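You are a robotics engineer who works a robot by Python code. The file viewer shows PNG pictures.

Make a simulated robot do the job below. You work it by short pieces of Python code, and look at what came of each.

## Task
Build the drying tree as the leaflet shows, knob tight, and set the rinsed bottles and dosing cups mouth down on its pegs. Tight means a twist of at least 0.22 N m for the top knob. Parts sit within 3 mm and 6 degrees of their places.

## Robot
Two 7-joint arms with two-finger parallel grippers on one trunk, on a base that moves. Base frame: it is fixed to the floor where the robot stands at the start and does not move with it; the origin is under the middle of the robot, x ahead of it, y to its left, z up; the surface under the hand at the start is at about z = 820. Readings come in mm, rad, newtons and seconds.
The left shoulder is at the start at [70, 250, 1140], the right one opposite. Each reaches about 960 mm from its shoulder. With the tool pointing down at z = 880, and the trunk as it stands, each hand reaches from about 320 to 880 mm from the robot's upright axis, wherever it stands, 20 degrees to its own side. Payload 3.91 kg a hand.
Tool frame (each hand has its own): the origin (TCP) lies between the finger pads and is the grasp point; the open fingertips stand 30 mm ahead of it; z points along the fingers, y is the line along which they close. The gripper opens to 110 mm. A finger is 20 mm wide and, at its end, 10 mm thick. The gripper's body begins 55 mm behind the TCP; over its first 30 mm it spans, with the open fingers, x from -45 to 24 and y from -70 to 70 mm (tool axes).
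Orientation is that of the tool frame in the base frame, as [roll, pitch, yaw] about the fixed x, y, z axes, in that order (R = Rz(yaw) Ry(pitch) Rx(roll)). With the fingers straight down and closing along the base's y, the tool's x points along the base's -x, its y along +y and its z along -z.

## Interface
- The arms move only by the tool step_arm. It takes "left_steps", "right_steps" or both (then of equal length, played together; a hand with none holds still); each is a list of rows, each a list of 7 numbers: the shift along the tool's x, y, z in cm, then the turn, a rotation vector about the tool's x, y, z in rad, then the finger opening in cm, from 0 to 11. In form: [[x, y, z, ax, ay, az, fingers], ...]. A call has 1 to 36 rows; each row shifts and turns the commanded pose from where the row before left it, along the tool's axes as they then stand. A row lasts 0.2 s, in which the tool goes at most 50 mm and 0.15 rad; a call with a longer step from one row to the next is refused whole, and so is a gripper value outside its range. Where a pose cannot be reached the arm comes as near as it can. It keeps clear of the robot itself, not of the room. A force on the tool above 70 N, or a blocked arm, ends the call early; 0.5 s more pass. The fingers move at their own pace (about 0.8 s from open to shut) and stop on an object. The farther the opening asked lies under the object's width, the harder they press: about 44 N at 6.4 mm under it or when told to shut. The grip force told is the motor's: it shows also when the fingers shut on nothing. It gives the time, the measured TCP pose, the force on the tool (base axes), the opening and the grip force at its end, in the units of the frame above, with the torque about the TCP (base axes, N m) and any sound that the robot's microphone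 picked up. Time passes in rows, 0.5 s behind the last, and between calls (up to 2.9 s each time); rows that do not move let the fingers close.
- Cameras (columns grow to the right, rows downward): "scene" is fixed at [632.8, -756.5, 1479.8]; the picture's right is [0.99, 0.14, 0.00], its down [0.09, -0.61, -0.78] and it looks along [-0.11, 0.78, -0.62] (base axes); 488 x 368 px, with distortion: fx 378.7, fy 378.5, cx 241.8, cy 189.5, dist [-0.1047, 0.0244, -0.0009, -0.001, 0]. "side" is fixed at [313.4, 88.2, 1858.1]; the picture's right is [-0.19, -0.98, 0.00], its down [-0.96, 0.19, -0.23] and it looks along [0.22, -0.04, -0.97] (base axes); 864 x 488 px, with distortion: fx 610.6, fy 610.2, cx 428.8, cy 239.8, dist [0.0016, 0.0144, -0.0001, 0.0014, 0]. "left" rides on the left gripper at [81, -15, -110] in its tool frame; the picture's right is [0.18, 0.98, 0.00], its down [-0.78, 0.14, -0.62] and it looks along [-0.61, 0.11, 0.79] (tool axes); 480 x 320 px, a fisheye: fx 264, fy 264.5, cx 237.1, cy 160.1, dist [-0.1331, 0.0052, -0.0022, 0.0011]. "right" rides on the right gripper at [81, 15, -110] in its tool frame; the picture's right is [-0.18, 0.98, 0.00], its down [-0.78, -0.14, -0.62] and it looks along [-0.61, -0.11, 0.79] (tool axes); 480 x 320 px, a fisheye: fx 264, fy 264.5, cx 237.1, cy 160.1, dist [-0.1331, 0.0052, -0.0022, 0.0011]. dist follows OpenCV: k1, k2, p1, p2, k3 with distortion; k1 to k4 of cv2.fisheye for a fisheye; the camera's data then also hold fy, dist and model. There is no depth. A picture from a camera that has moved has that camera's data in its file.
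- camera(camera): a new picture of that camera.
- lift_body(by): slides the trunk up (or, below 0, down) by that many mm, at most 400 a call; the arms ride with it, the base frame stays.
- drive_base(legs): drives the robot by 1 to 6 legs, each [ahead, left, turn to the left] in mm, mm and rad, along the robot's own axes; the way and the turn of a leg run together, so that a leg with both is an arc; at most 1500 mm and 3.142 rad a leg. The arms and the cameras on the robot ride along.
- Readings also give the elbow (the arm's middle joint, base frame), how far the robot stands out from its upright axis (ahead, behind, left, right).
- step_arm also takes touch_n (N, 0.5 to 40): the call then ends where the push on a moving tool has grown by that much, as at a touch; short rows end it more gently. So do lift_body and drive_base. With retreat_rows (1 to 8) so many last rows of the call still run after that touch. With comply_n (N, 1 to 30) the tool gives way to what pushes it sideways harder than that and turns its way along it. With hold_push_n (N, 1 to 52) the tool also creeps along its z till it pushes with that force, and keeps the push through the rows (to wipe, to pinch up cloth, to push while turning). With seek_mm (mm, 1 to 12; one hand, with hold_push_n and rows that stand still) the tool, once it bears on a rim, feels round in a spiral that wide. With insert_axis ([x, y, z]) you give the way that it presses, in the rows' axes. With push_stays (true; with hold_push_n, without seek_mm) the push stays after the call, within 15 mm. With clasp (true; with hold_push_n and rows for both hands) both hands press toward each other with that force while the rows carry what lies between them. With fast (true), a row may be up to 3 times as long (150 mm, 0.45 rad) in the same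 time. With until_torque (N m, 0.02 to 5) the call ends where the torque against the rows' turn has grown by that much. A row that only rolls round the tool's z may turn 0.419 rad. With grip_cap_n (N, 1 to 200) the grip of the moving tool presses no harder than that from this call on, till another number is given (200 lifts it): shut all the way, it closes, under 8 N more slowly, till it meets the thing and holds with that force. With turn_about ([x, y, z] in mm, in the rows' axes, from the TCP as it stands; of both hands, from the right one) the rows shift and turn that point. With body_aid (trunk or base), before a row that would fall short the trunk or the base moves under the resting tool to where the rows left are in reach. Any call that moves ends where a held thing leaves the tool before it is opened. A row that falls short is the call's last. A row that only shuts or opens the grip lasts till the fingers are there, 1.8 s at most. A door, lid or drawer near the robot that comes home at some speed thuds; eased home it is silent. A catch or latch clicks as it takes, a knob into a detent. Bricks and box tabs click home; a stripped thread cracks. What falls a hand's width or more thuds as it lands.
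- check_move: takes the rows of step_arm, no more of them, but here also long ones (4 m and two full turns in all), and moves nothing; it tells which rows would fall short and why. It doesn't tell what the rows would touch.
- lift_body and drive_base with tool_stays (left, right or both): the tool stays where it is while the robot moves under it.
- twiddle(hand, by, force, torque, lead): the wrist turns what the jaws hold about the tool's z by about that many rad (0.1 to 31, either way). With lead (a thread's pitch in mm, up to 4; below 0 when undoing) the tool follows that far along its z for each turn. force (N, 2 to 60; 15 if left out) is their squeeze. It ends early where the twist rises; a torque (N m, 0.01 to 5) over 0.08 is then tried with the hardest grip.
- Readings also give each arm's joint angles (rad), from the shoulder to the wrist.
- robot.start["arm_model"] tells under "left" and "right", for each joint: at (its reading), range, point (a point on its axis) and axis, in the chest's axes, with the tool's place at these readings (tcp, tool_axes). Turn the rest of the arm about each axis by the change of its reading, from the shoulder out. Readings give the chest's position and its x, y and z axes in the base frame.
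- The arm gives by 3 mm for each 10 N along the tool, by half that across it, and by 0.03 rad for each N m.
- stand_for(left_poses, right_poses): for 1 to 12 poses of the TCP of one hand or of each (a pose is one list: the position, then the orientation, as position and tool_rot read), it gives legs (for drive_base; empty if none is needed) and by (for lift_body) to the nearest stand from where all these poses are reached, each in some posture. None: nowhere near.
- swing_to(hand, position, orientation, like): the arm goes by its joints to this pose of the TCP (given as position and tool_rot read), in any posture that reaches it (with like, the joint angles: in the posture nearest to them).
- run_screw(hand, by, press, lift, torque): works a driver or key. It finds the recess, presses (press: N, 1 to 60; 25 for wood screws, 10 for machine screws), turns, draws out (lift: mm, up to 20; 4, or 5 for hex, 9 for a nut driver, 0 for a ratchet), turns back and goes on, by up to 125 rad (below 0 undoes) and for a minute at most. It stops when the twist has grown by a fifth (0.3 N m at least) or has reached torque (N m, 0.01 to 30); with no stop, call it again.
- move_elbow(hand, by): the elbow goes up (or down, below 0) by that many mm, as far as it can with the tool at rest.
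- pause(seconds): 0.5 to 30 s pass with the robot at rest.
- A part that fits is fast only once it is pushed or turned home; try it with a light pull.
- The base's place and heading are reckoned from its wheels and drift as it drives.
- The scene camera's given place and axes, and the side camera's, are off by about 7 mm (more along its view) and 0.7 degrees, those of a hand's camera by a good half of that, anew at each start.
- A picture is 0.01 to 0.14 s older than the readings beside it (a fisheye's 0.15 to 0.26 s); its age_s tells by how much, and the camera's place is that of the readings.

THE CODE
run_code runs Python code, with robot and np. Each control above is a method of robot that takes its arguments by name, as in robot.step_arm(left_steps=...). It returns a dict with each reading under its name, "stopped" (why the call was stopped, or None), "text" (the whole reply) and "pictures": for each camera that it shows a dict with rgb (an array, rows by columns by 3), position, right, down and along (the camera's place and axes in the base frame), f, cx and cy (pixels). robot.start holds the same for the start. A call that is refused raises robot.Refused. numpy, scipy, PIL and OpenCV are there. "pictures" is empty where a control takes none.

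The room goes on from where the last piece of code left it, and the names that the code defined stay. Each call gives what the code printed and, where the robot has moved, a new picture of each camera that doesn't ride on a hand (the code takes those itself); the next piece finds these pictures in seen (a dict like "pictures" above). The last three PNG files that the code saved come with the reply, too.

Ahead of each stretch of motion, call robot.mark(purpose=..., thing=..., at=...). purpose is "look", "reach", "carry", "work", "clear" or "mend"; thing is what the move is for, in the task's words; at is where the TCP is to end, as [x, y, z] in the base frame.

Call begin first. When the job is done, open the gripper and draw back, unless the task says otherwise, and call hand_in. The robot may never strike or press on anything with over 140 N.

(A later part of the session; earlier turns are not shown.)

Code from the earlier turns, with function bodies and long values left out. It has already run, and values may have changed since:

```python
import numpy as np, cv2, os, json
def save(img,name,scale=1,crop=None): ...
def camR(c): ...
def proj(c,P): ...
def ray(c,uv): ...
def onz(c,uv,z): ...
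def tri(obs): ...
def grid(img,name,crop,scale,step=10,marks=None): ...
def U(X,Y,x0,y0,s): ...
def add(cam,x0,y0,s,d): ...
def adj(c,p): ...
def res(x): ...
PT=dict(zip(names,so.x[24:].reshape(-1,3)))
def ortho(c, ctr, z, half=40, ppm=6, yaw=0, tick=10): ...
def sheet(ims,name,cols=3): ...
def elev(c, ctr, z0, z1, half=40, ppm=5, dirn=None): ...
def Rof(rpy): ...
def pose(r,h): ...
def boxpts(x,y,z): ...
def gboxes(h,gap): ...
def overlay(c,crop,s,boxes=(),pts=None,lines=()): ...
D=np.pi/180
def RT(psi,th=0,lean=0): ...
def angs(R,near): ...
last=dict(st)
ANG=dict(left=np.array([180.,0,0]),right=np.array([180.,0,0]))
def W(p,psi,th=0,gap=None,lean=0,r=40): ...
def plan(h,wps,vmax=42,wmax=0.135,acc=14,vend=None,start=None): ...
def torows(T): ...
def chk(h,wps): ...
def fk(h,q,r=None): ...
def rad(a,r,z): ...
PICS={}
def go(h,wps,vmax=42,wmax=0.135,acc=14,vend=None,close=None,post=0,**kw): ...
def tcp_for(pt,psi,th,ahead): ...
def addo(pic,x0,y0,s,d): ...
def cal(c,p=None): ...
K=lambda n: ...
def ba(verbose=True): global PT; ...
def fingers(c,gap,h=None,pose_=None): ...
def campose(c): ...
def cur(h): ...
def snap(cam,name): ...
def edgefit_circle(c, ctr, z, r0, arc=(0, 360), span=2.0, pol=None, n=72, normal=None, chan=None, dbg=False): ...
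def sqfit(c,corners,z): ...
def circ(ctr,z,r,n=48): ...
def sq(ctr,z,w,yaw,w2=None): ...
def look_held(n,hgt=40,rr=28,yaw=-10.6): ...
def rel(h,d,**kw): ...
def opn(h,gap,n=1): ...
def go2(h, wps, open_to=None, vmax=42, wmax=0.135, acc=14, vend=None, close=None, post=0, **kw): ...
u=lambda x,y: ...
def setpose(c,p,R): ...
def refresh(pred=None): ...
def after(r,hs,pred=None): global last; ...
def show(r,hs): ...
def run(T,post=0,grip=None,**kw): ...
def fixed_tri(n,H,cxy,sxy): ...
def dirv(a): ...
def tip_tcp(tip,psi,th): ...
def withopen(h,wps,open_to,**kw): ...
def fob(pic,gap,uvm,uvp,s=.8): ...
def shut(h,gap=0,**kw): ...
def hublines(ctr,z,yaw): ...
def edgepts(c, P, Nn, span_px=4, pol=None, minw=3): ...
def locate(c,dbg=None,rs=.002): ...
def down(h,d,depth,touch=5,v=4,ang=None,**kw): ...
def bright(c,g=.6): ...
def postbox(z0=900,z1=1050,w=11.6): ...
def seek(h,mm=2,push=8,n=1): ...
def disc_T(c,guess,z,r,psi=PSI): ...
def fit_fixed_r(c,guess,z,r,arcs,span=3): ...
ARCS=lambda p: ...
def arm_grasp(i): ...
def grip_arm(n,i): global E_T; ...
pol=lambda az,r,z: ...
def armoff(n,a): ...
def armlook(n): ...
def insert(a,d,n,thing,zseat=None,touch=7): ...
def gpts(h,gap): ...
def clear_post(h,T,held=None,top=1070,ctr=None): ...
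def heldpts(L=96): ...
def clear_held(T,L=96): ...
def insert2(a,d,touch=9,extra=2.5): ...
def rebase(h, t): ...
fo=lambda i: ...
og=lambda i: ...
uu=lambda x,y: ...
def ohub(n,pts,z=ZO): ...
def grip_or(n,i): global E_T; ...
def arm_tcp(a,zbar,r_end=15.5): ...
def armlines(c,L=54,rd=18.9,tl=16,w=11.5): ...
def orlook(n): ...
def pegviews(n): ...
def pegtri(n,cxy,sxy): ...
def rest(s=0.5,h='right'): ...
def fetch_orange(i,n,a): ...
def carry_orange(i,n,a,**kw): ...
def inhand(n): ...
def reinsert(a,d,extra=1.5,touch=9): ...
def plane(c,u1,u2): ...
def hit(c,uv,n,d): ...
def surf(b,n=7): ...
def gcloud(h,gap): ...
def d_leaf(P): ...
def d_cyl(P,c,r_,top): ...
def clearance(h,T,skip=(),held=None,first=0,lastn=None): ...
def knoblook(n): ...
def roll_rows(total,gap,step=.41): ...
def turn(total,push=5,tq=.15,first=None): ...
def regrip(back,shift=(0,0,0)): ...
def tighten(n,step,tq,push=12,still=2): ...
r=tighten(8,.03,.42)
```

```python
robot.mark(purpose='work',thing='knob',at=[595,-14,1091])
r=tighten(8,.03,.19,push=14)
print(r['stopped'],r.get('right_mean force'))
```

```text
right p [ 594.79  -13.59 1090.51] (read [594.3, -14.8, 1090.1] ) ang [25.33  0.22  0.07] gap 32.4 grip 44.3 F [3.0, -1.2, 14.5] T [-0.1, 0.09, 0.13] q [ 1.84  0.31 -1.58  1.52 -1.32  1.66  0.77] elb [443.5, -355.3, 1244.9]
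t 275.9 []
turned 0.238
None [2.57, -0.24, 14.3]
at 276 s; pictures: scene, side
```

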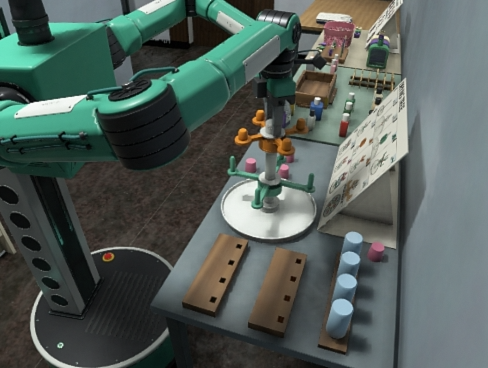

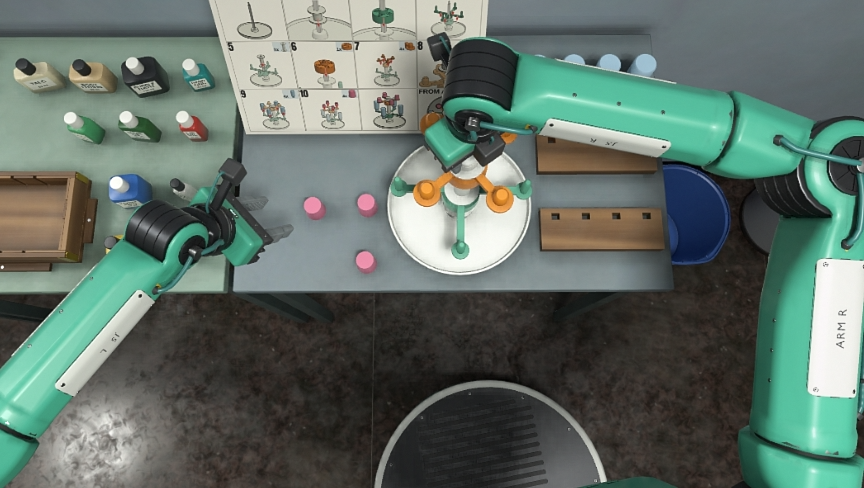

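```python
snap('side','S67'); snap('scene','C67'); snap('right','R67'); snap('left','L67')
print(list(PICS.keys()))
print({k:np.round(v,1) for k,v in PT.items()})
sheet([overlay(K('S65'),(380,120,545,285),5),overlay(K('S67'),(380,120,545,285),5),overlay(K('C65'),(210,100,330,250),6),overlay(K('C67'),(210,100,330,250),6)],'a.png',2)
sheet([overlay(K('S67'),(205,0,495,140),6)],'b.png',1)
```

```text
['L0', 'R0', 'S0', 'C0', 'L1', 'R1', 'S1', 'C1', 'L2', 'S2', 'L3', 'S3', 'C3', 'L4', 'S4', 'C4', 'L5', 'S5', 'C5', 'L6', 'S6', 'C6', 'L7', 'S7', 'C7', 'L8', 'L9', 'S9', 'C9', 'L10', 'S10', 'C10', 'L11', 'S11', 'C11', 'R12', 'S12', 'C12', 'L12', 'R13', 'C13', 'R14', 'R15', 'C15', 'S15', 'R16', 'C16', 'S16', 'R17', 'C17', 'S17', 'R18', 'C18', 'S18', 'R19', 'R20', 'C20', 'S20', 'R21', 'C21', 'S21', 'R22', 'C22', 'S22', 'R23', 'R24', 'C24', 'S24', 'R25', 'C25', 'S25', 'R26', 'C26', 'S26', 'R27', 'R28', 'C28', 'S28', 'R29', 'C29', 'S29', 'L30', 'R30', 'S30', 'C30', 'L31', 'S31', 'L32', 'S32', 'C32', 'L33', 'S33', 'C33', 'L34', 'S34', 'C34', 'L35', 'L36', 'S36', 'C36', 'L37', 'S37', 'C37', 'R38', 'S38', 'C38', 'R39', 'R40', 'C40', 'S40', 'R40b', 'R41', 'C41', 'S41', 'R42', 'C42', 'S42', 'R43', 'S43', 'C43', 'R44', 'R45', 'C45', 'S45', 'R46', 'C46', 'S46', 'R47', 'S47', 'C47', 'R48', 'R49', 'C49', 'S49', 'R50', 'C50', 'S50', 'R51', 'C51', 'S51', 'R52', 'C52', 'S52', 'R53', 'S53', 'C53', 'R54', 'R55', 'C55', 'S55', 'R56', 'C56', 'S56', 'R57', 'S57', 'C57', 'R58', 'C58', 'R59', 'C59', 'S59', 'R60', 'C60', 'S60', 'R61', 'C61', 'S61', 'C62', 'R63', 'C63', 'S63', 'R64', 'C64', 'S64', 'R65', 'C65', 'S65', 'S66', 'C66', 'R66', 'L66', 'S67', 'C67', 'R67', 'L67']
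{'long': array([730.4, 246.5, 914.7]), 'short': array([656.5, 297.1, 859.8]), 'oh': array([555.4, 309. , 854. ]), 'gh': array([539.4, 220.2, 854.9]), 'cA': array([635.7, 232.3, 852.9]), 'cB': array([624.3, 141.9, 853.5]), 'cC': array([525.5, 160.2, 854.1]), 'cD': array([ 856.9, -142. ,  855.2]), 'knob': array([ 745.6, -111.9,  847.9]), 'b1': array([ 786.9, -185.9,  919.2]), 'b2': array([ 776.1, -244.6,  919.3]), 'b3': array([ 765.3, -303.2,  919.4]), 'b4': array([ 754.5, -361.7,  919.4]), 'g1': array([ 465.4, -158.2,  891.9]), 'g2': array([ 455.8, -209.1,  891.8]), 'g4': array([ 437.1, -310.7,  892.4]), 'g3': array([ 446.7, -259.7,  892.8]), 'o2': array([ 620.6, -239.8,  870.2]), 'o3': array([ 611. , -291.2,  871.2]), 'boss': array([595. , -14.9, 848.4]), 'tip': array([ 594.7,  -14.8, 1069.5]), 'long2': array([688.2, 190.7, 914.4]), 'lbl': array([799.1, 334. , 824.4]), 'red': array([814.8, 418.8, 899.2]), 'held3': array([ 605.2,   51.1, 1122.4]), 'e1': array([ 546.5, -173.5,  850.8]), 'e2': array([ 537.4, -224.2,  851.3]), 'e3': array([ 526.1, -275.2,  851. ]), 'e4': array([ 518.3, -326.2,  849.5]), 'd1': array([ 465.9, -158.5,  848.1]), 'd2': array([ 456.1, -209.2,  847.4]), 'd4': array([ 437. , -311.8,  848. ]), 'gb': array([ 490.6, -137.2,  839.4]), 'f1': array([ 684. , -199. ,  851.2]), 'f2': array([ 674.7, -250.3,  850.8]), 'sF': array([574.8, -10.6, 913.8]), 'sR': array([591.2, -34.8, 914.3])}
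at 276 s; pictures: a.png, b.png
```

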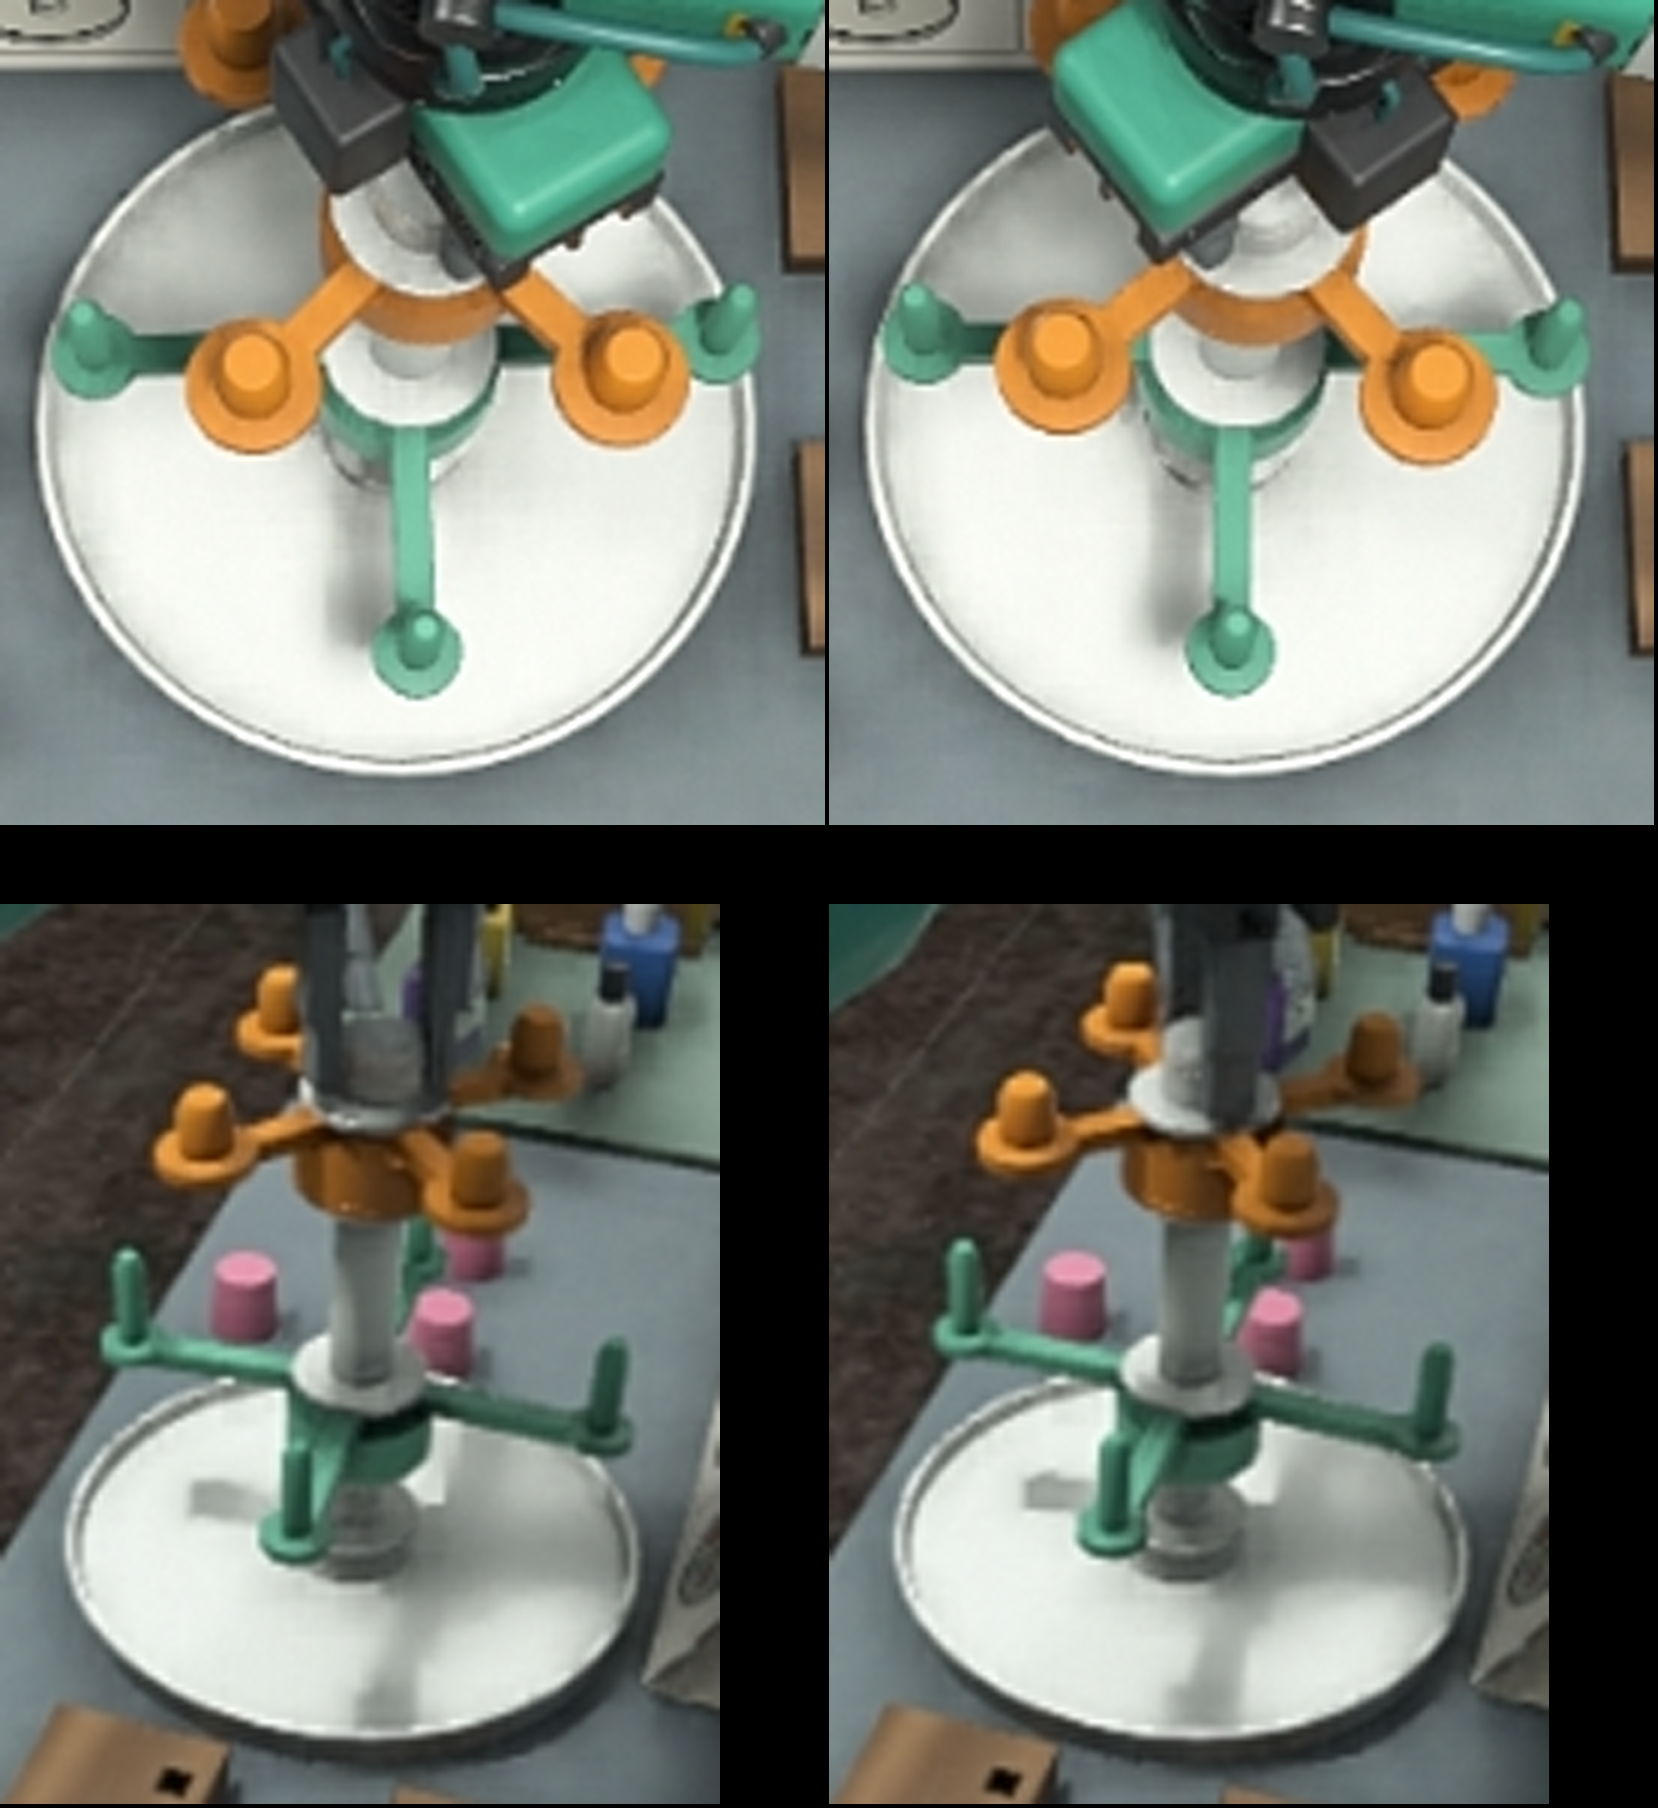

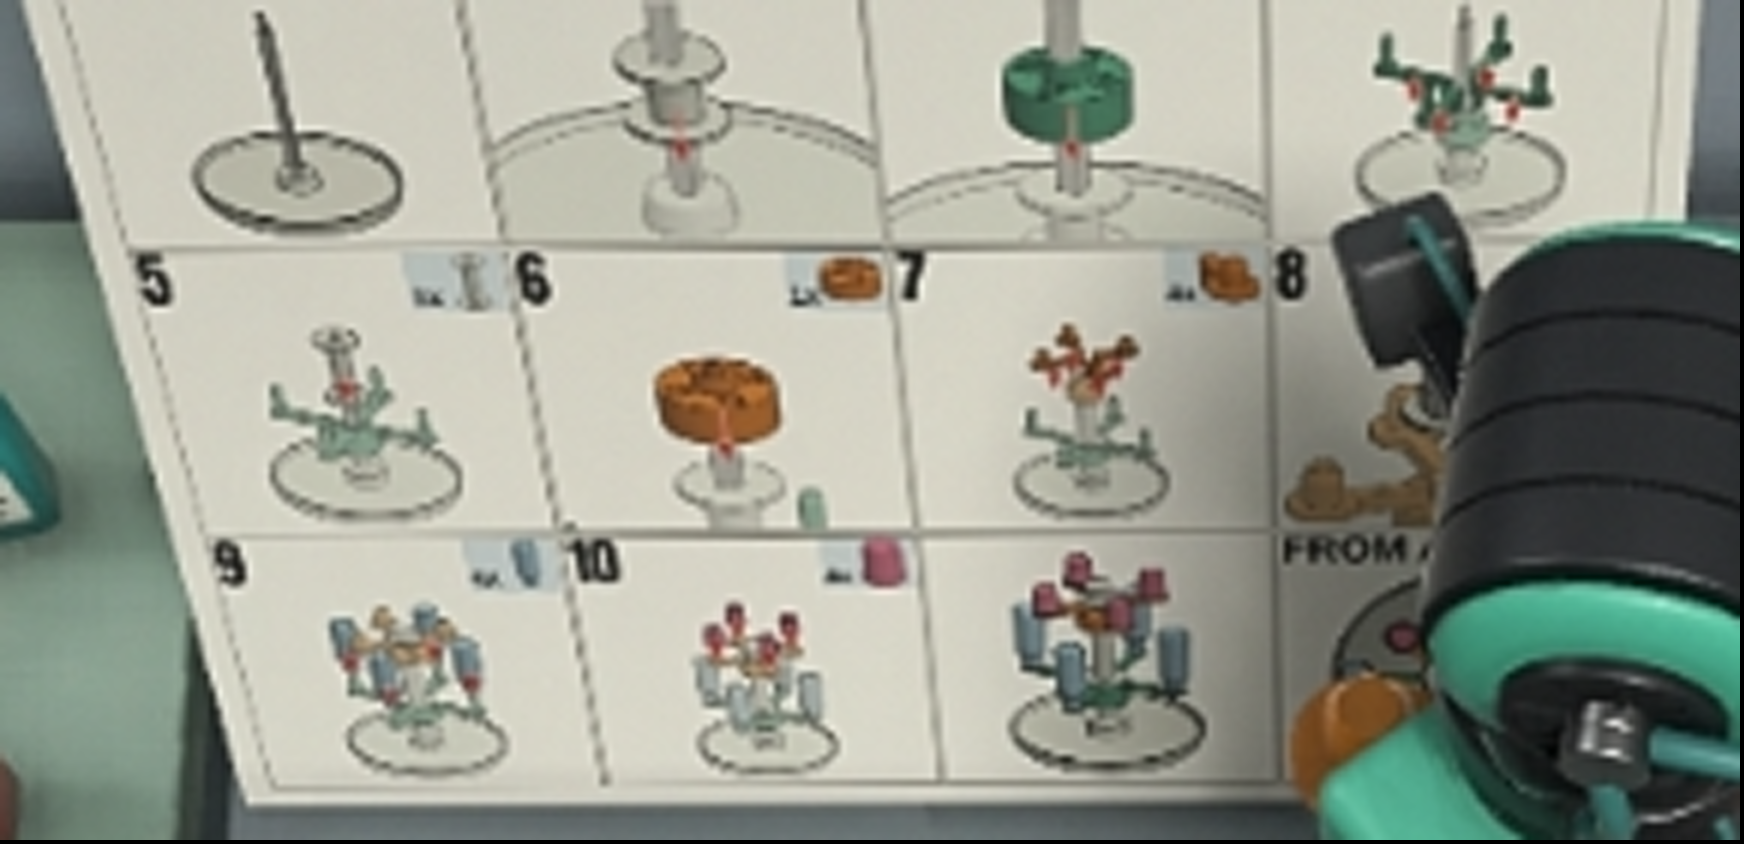

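```python
ims=[]
for n,p,w in (('L1',PT['oh'],30),('L6',PT['gh'],40),('L7',PT['gh'],40),('L34',PT['oh'],40),('L35',PT['oh'],40),('L37',np.array([595,-15,1047]),45),('R38',np.array([595,-15,1047]),45),('R13',np.array([595,-15,1040]),45),('R58',np.array([595,-15,1047]),45)):
    c=K(n); u=proj(c,np.array([p]))[0]; x0,y0=int(np.clip(u[0]-w,0,480-2*w)),int(np.clip(u[1]-w,0,320-2*w))
    im=overlay(c,(x0,y0,x0+2*w,y0+2*w),600/(2*w)); cv2.putText(im,n,(5,25),0,1,(255,255,0),2); ims.append(im)
sheet(ims,'a.png',3)
```

```text
at 276 s; pictures: a.png
```

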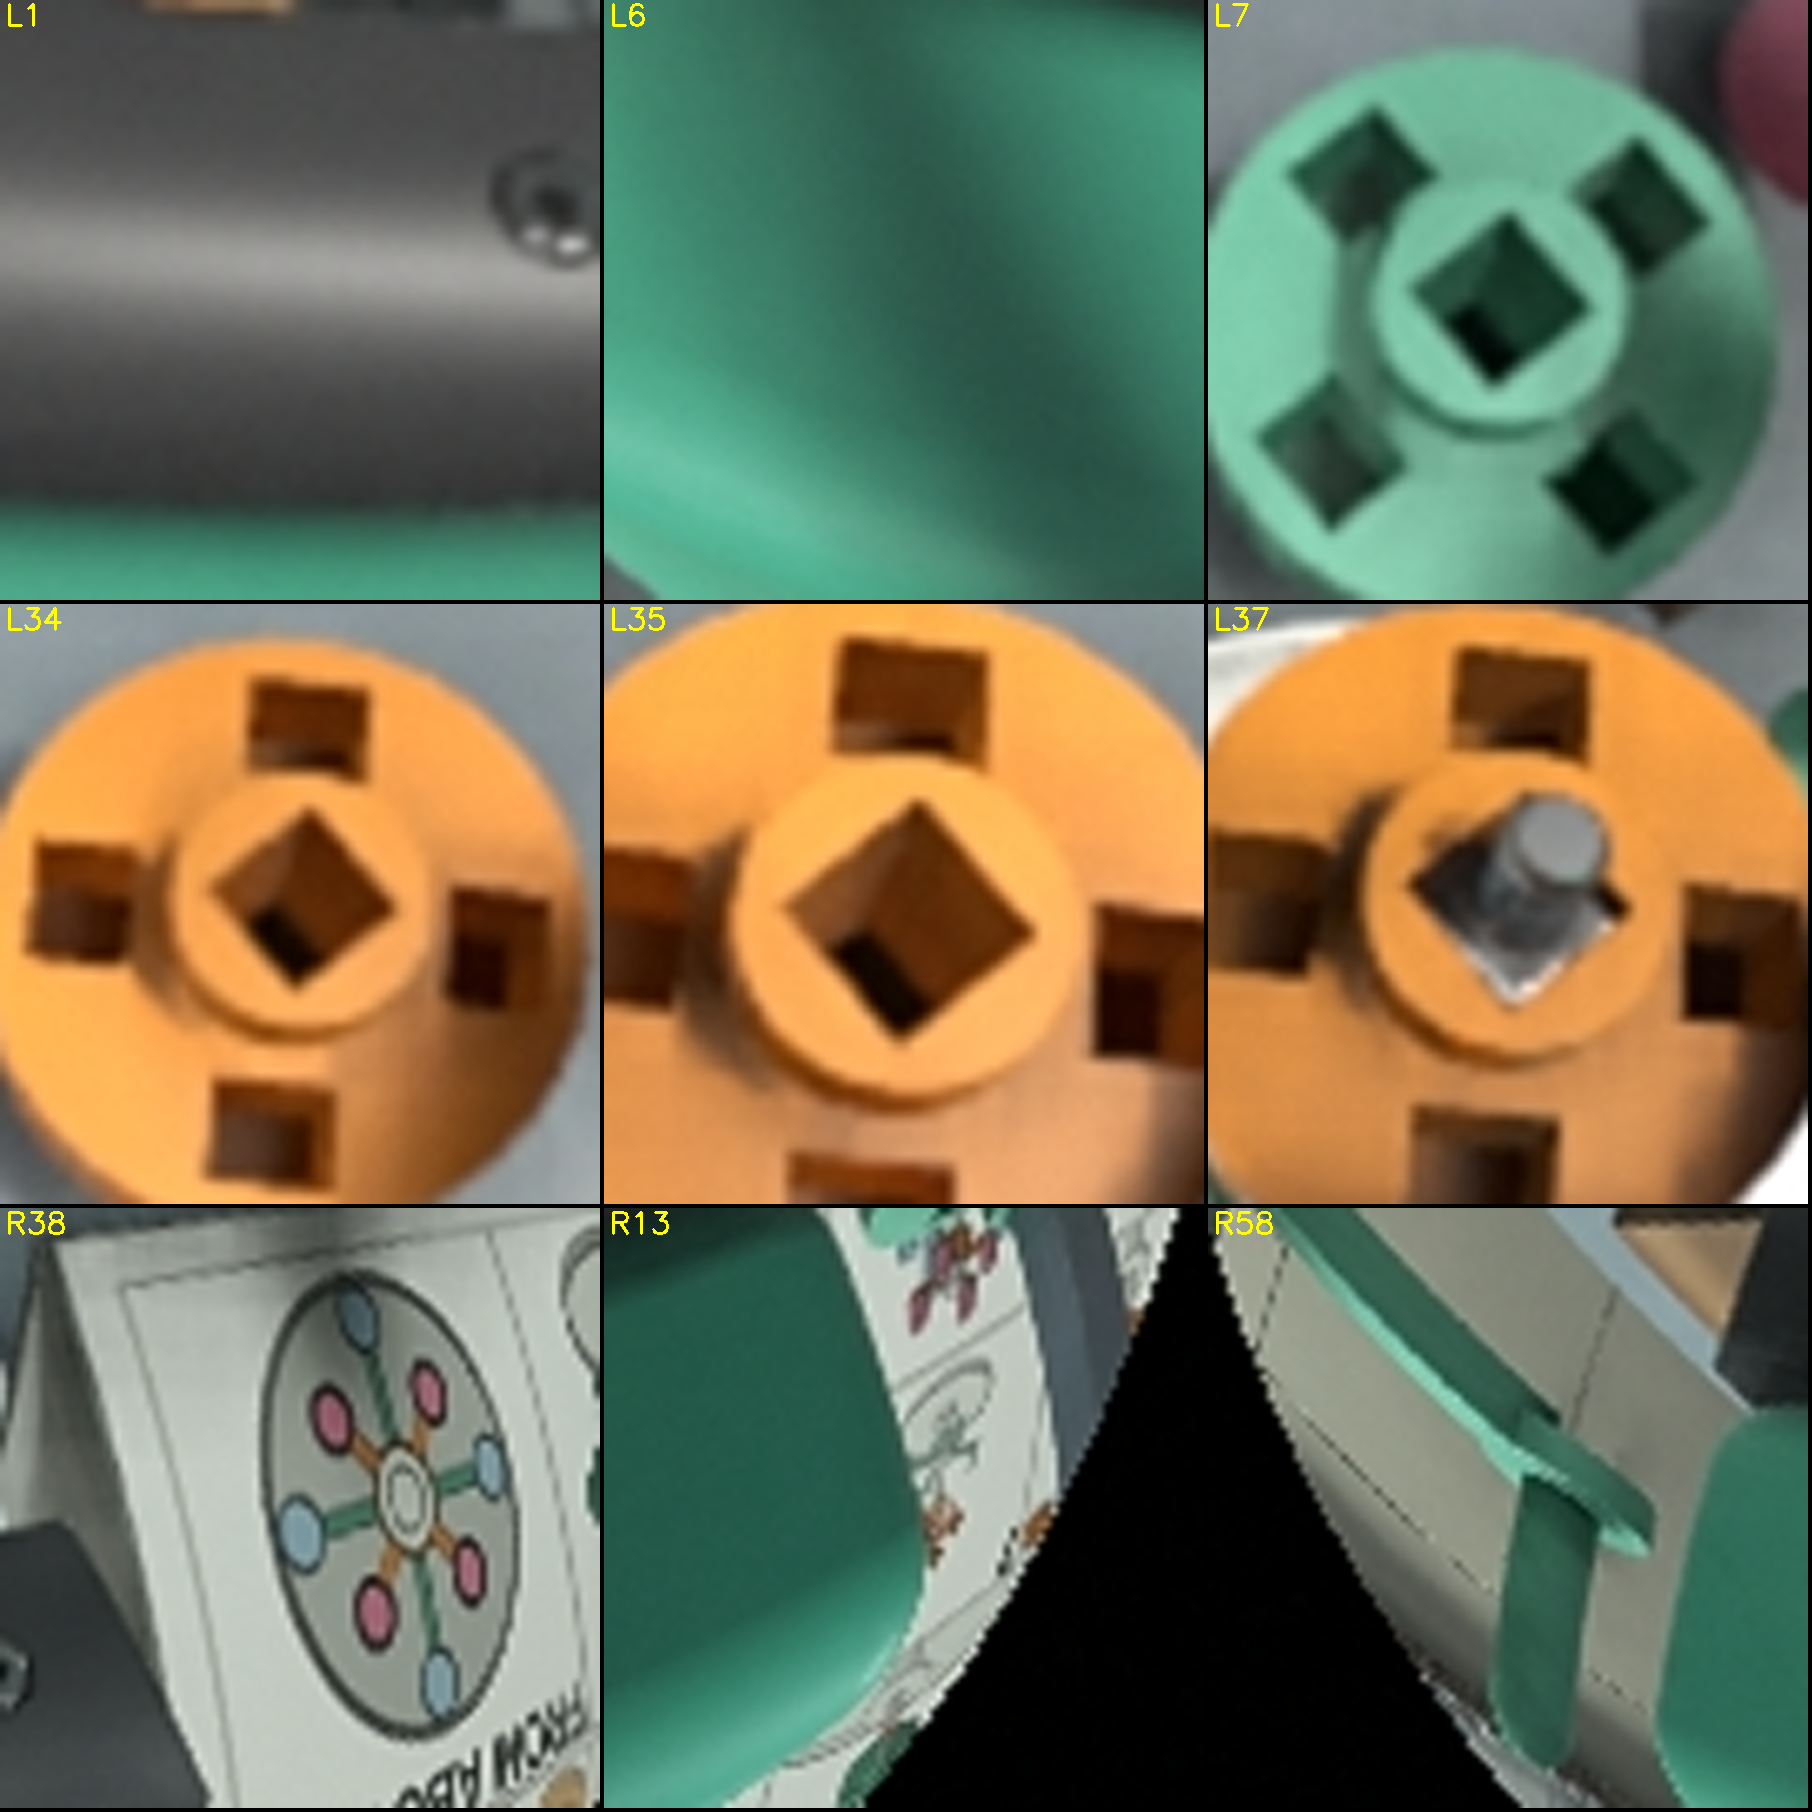

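```python
def stretch(im,lo,hi): return np.clip((im.astype(float)-lo)*255/(hi-lo),0,255).astype(np.uint8)
ims=[stretch(overlay(K(n),(380,190,545,285),5),215,255) for n in ('S57','S65','S66','S67')]+[stretch(overlay(K(n),(285,0,450,95),5),150,255) for n in ('L66','L67')]
sheet(ims,'a.png',2)
```

```text
at 276 s; pictures: a.png
```

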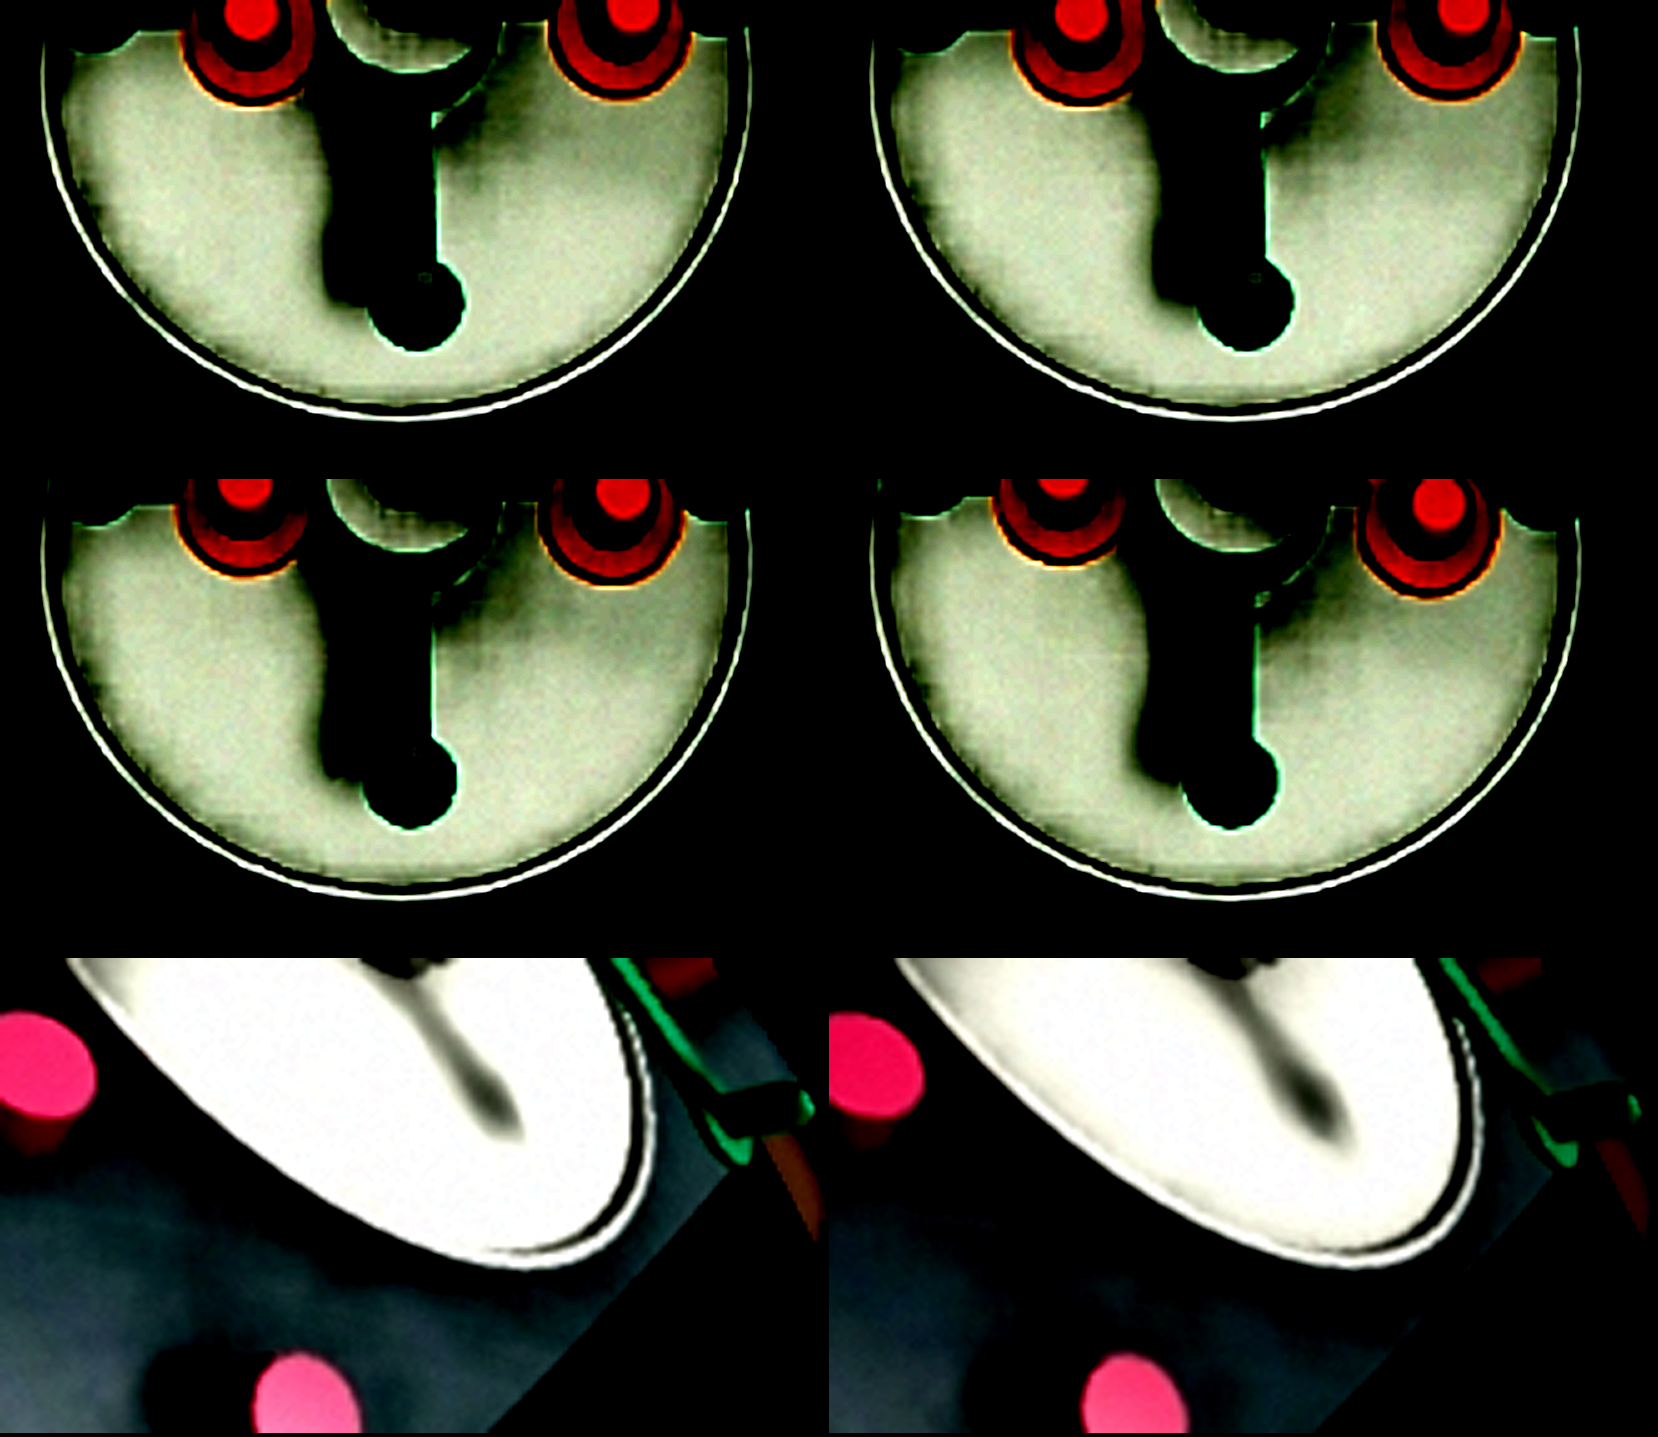

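```python
ims=[ortho(K('L34'),PT['oh'],859.5,half=15,ppm=20,tick=5),ortho(K('L37'),(595,-14.8),1053.8,half=15,ppm=20,tick=5),ortho(K('R39'),(595,-14.8),1053.8,half=15,ppm=20,tick=5),
     ortho(K('R41'),(595,-14.8),1053.8,half=15,ppm=20,tick=5),ortho(K('R42'),(595,-14.8),1053.8,half=15,ppm=20,tick=5),ortho(K('S38'),(595,-14.8),1053.8,half=15,ppm=20,tick=5),ortho(K('R46'),(595,-14.8),1053.8,half=15,ppm=20,tick=5),ortho(K('R56'),(595,-14.8),1053.8,half=15,ppm=20,tick=5),ortho(K('R60'),(595,-14.8),1053.8,half=15,ppm=20,tick=5)]
sheet(ims,'a.png',3)
TC=np.array([594.8,-14.6])
def pegang(n,a0,R,z,r,arc=(0,360)):
    c=K(n); g=TC+R*np.array([np.cos(a0*D),np.sin(a0*D)])
    m,rr,e,k=edgefit_circle(c,g,z,r,arc=arc,span=4); m,rr,e,k=edgefit_circle(c,m,z,r,arc=arc,span=2)
    v=m-TC; return np.r_[m,np.hypot(*v),np.arctan2(v[1],v[0])/D,rr,e]
for n,da,dg in (('S65',0,0),('S66',-2.3,-1),('S67',-5.5,-3)):
    print(n,pegang(n,124.5+da,69.5,1051,19,(60,280)),pegang(n,214.4+da,69.5,1051,19,(100,320)),pegang(n,169.5+dg,98,921.5,14,(70,270)))
```

```text
S65 [552.06  43.3   71.96 126.43  18.68   0.15] [ 535.96  -55.66   71.75 -145.09   19.31    0.17] [496.74   2.06  99.46 170.36  14.17   0.2 ]
S66 [555.08  44.66  71.35 123.83  18.8    0.1 ] [ 534.52  -52.73   71.32 -147.69   19.34    0.13] [497.3    4.06  99.27 169.17  13.97   0.1 ]
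S67 [558.45  47.5   71.96 120.35  18.54   0.2 ] [ 532.25  -48.78   71.28 -151.34   19.46    0.18] [497.51   6.7   99.59 167.65  13.8    0.1 ]
at 276 s; pictures: a.png
```

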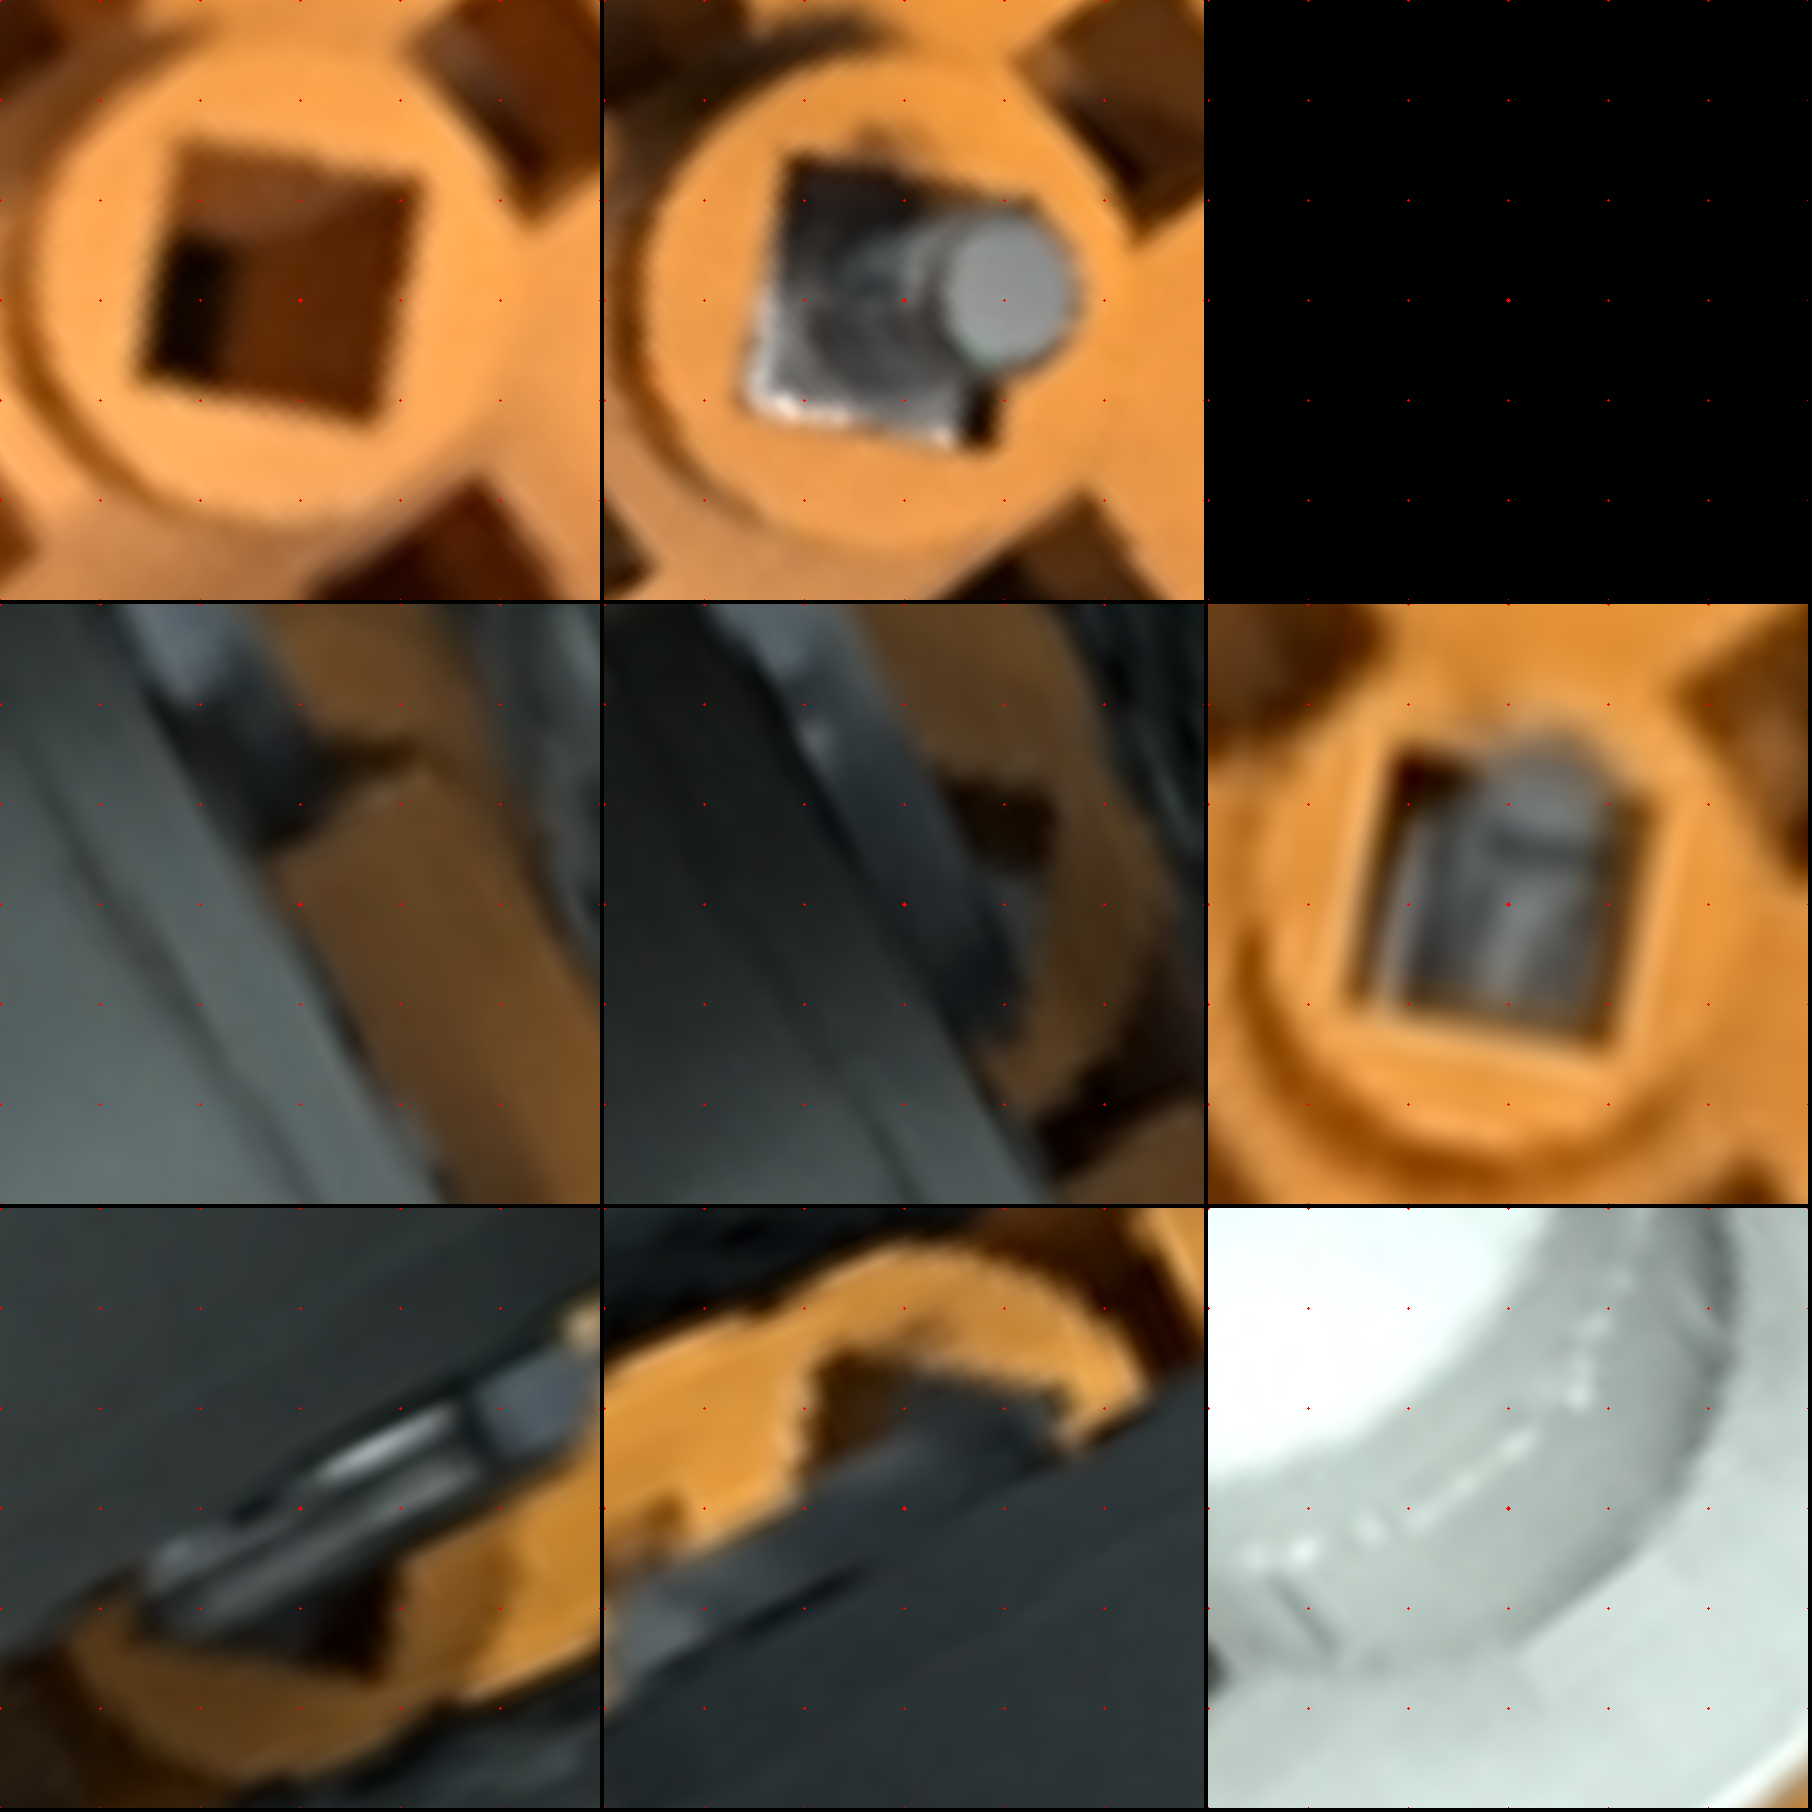

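```python
ims=[]
for n in PICS:
    if n[0] in 'LR' and int(''.join(ch for ch in n[1:] if ch.isdigit()))<34:
        c=K(n); P=np.array([[594.8,-14.8,1000.],[594.8,-14.8,1050.]]); d=P-c['position']; 
        u=proj(c,P); cosang=(d@c['along'])/np.linalg.norm(d,axis=1)
        if (cosang>.55).all() and (u[:,0]>10).all() and (u[:,0]<470).all() and (u[:,1]>5).all() and (u[:,1]<200).all():
            im=elev(c,(594.8,-14.8),990,1075,half=20,ppm=6); cv2.putText(im,n,(40,20),0,.6,(255,255,0),2); ims.append(im)
            print(n,np.linalg.norm(d[0]),np.arctan2(d[0,1],d[0,0])/D)
sheet(ims,'a.png',7)
```

```text
R0 333.01214158339445 29.368341183662565
R1 333.18504083009793 29.27375056720161
L3 289.4263298126652 -88.58552072462936
L4 263.21337720308935 -76.82930683425151
L5 219.11934821043783 -74.98756475122246
L9 253.2009454668034 -74.87627522204392
L10 129.8032840971274 -76.66590121961077
L32 269.533840208154 -79.03483986499792
L33 119.11375871182206 -75.95854254452668
at 276 s; pictures: a.png
```

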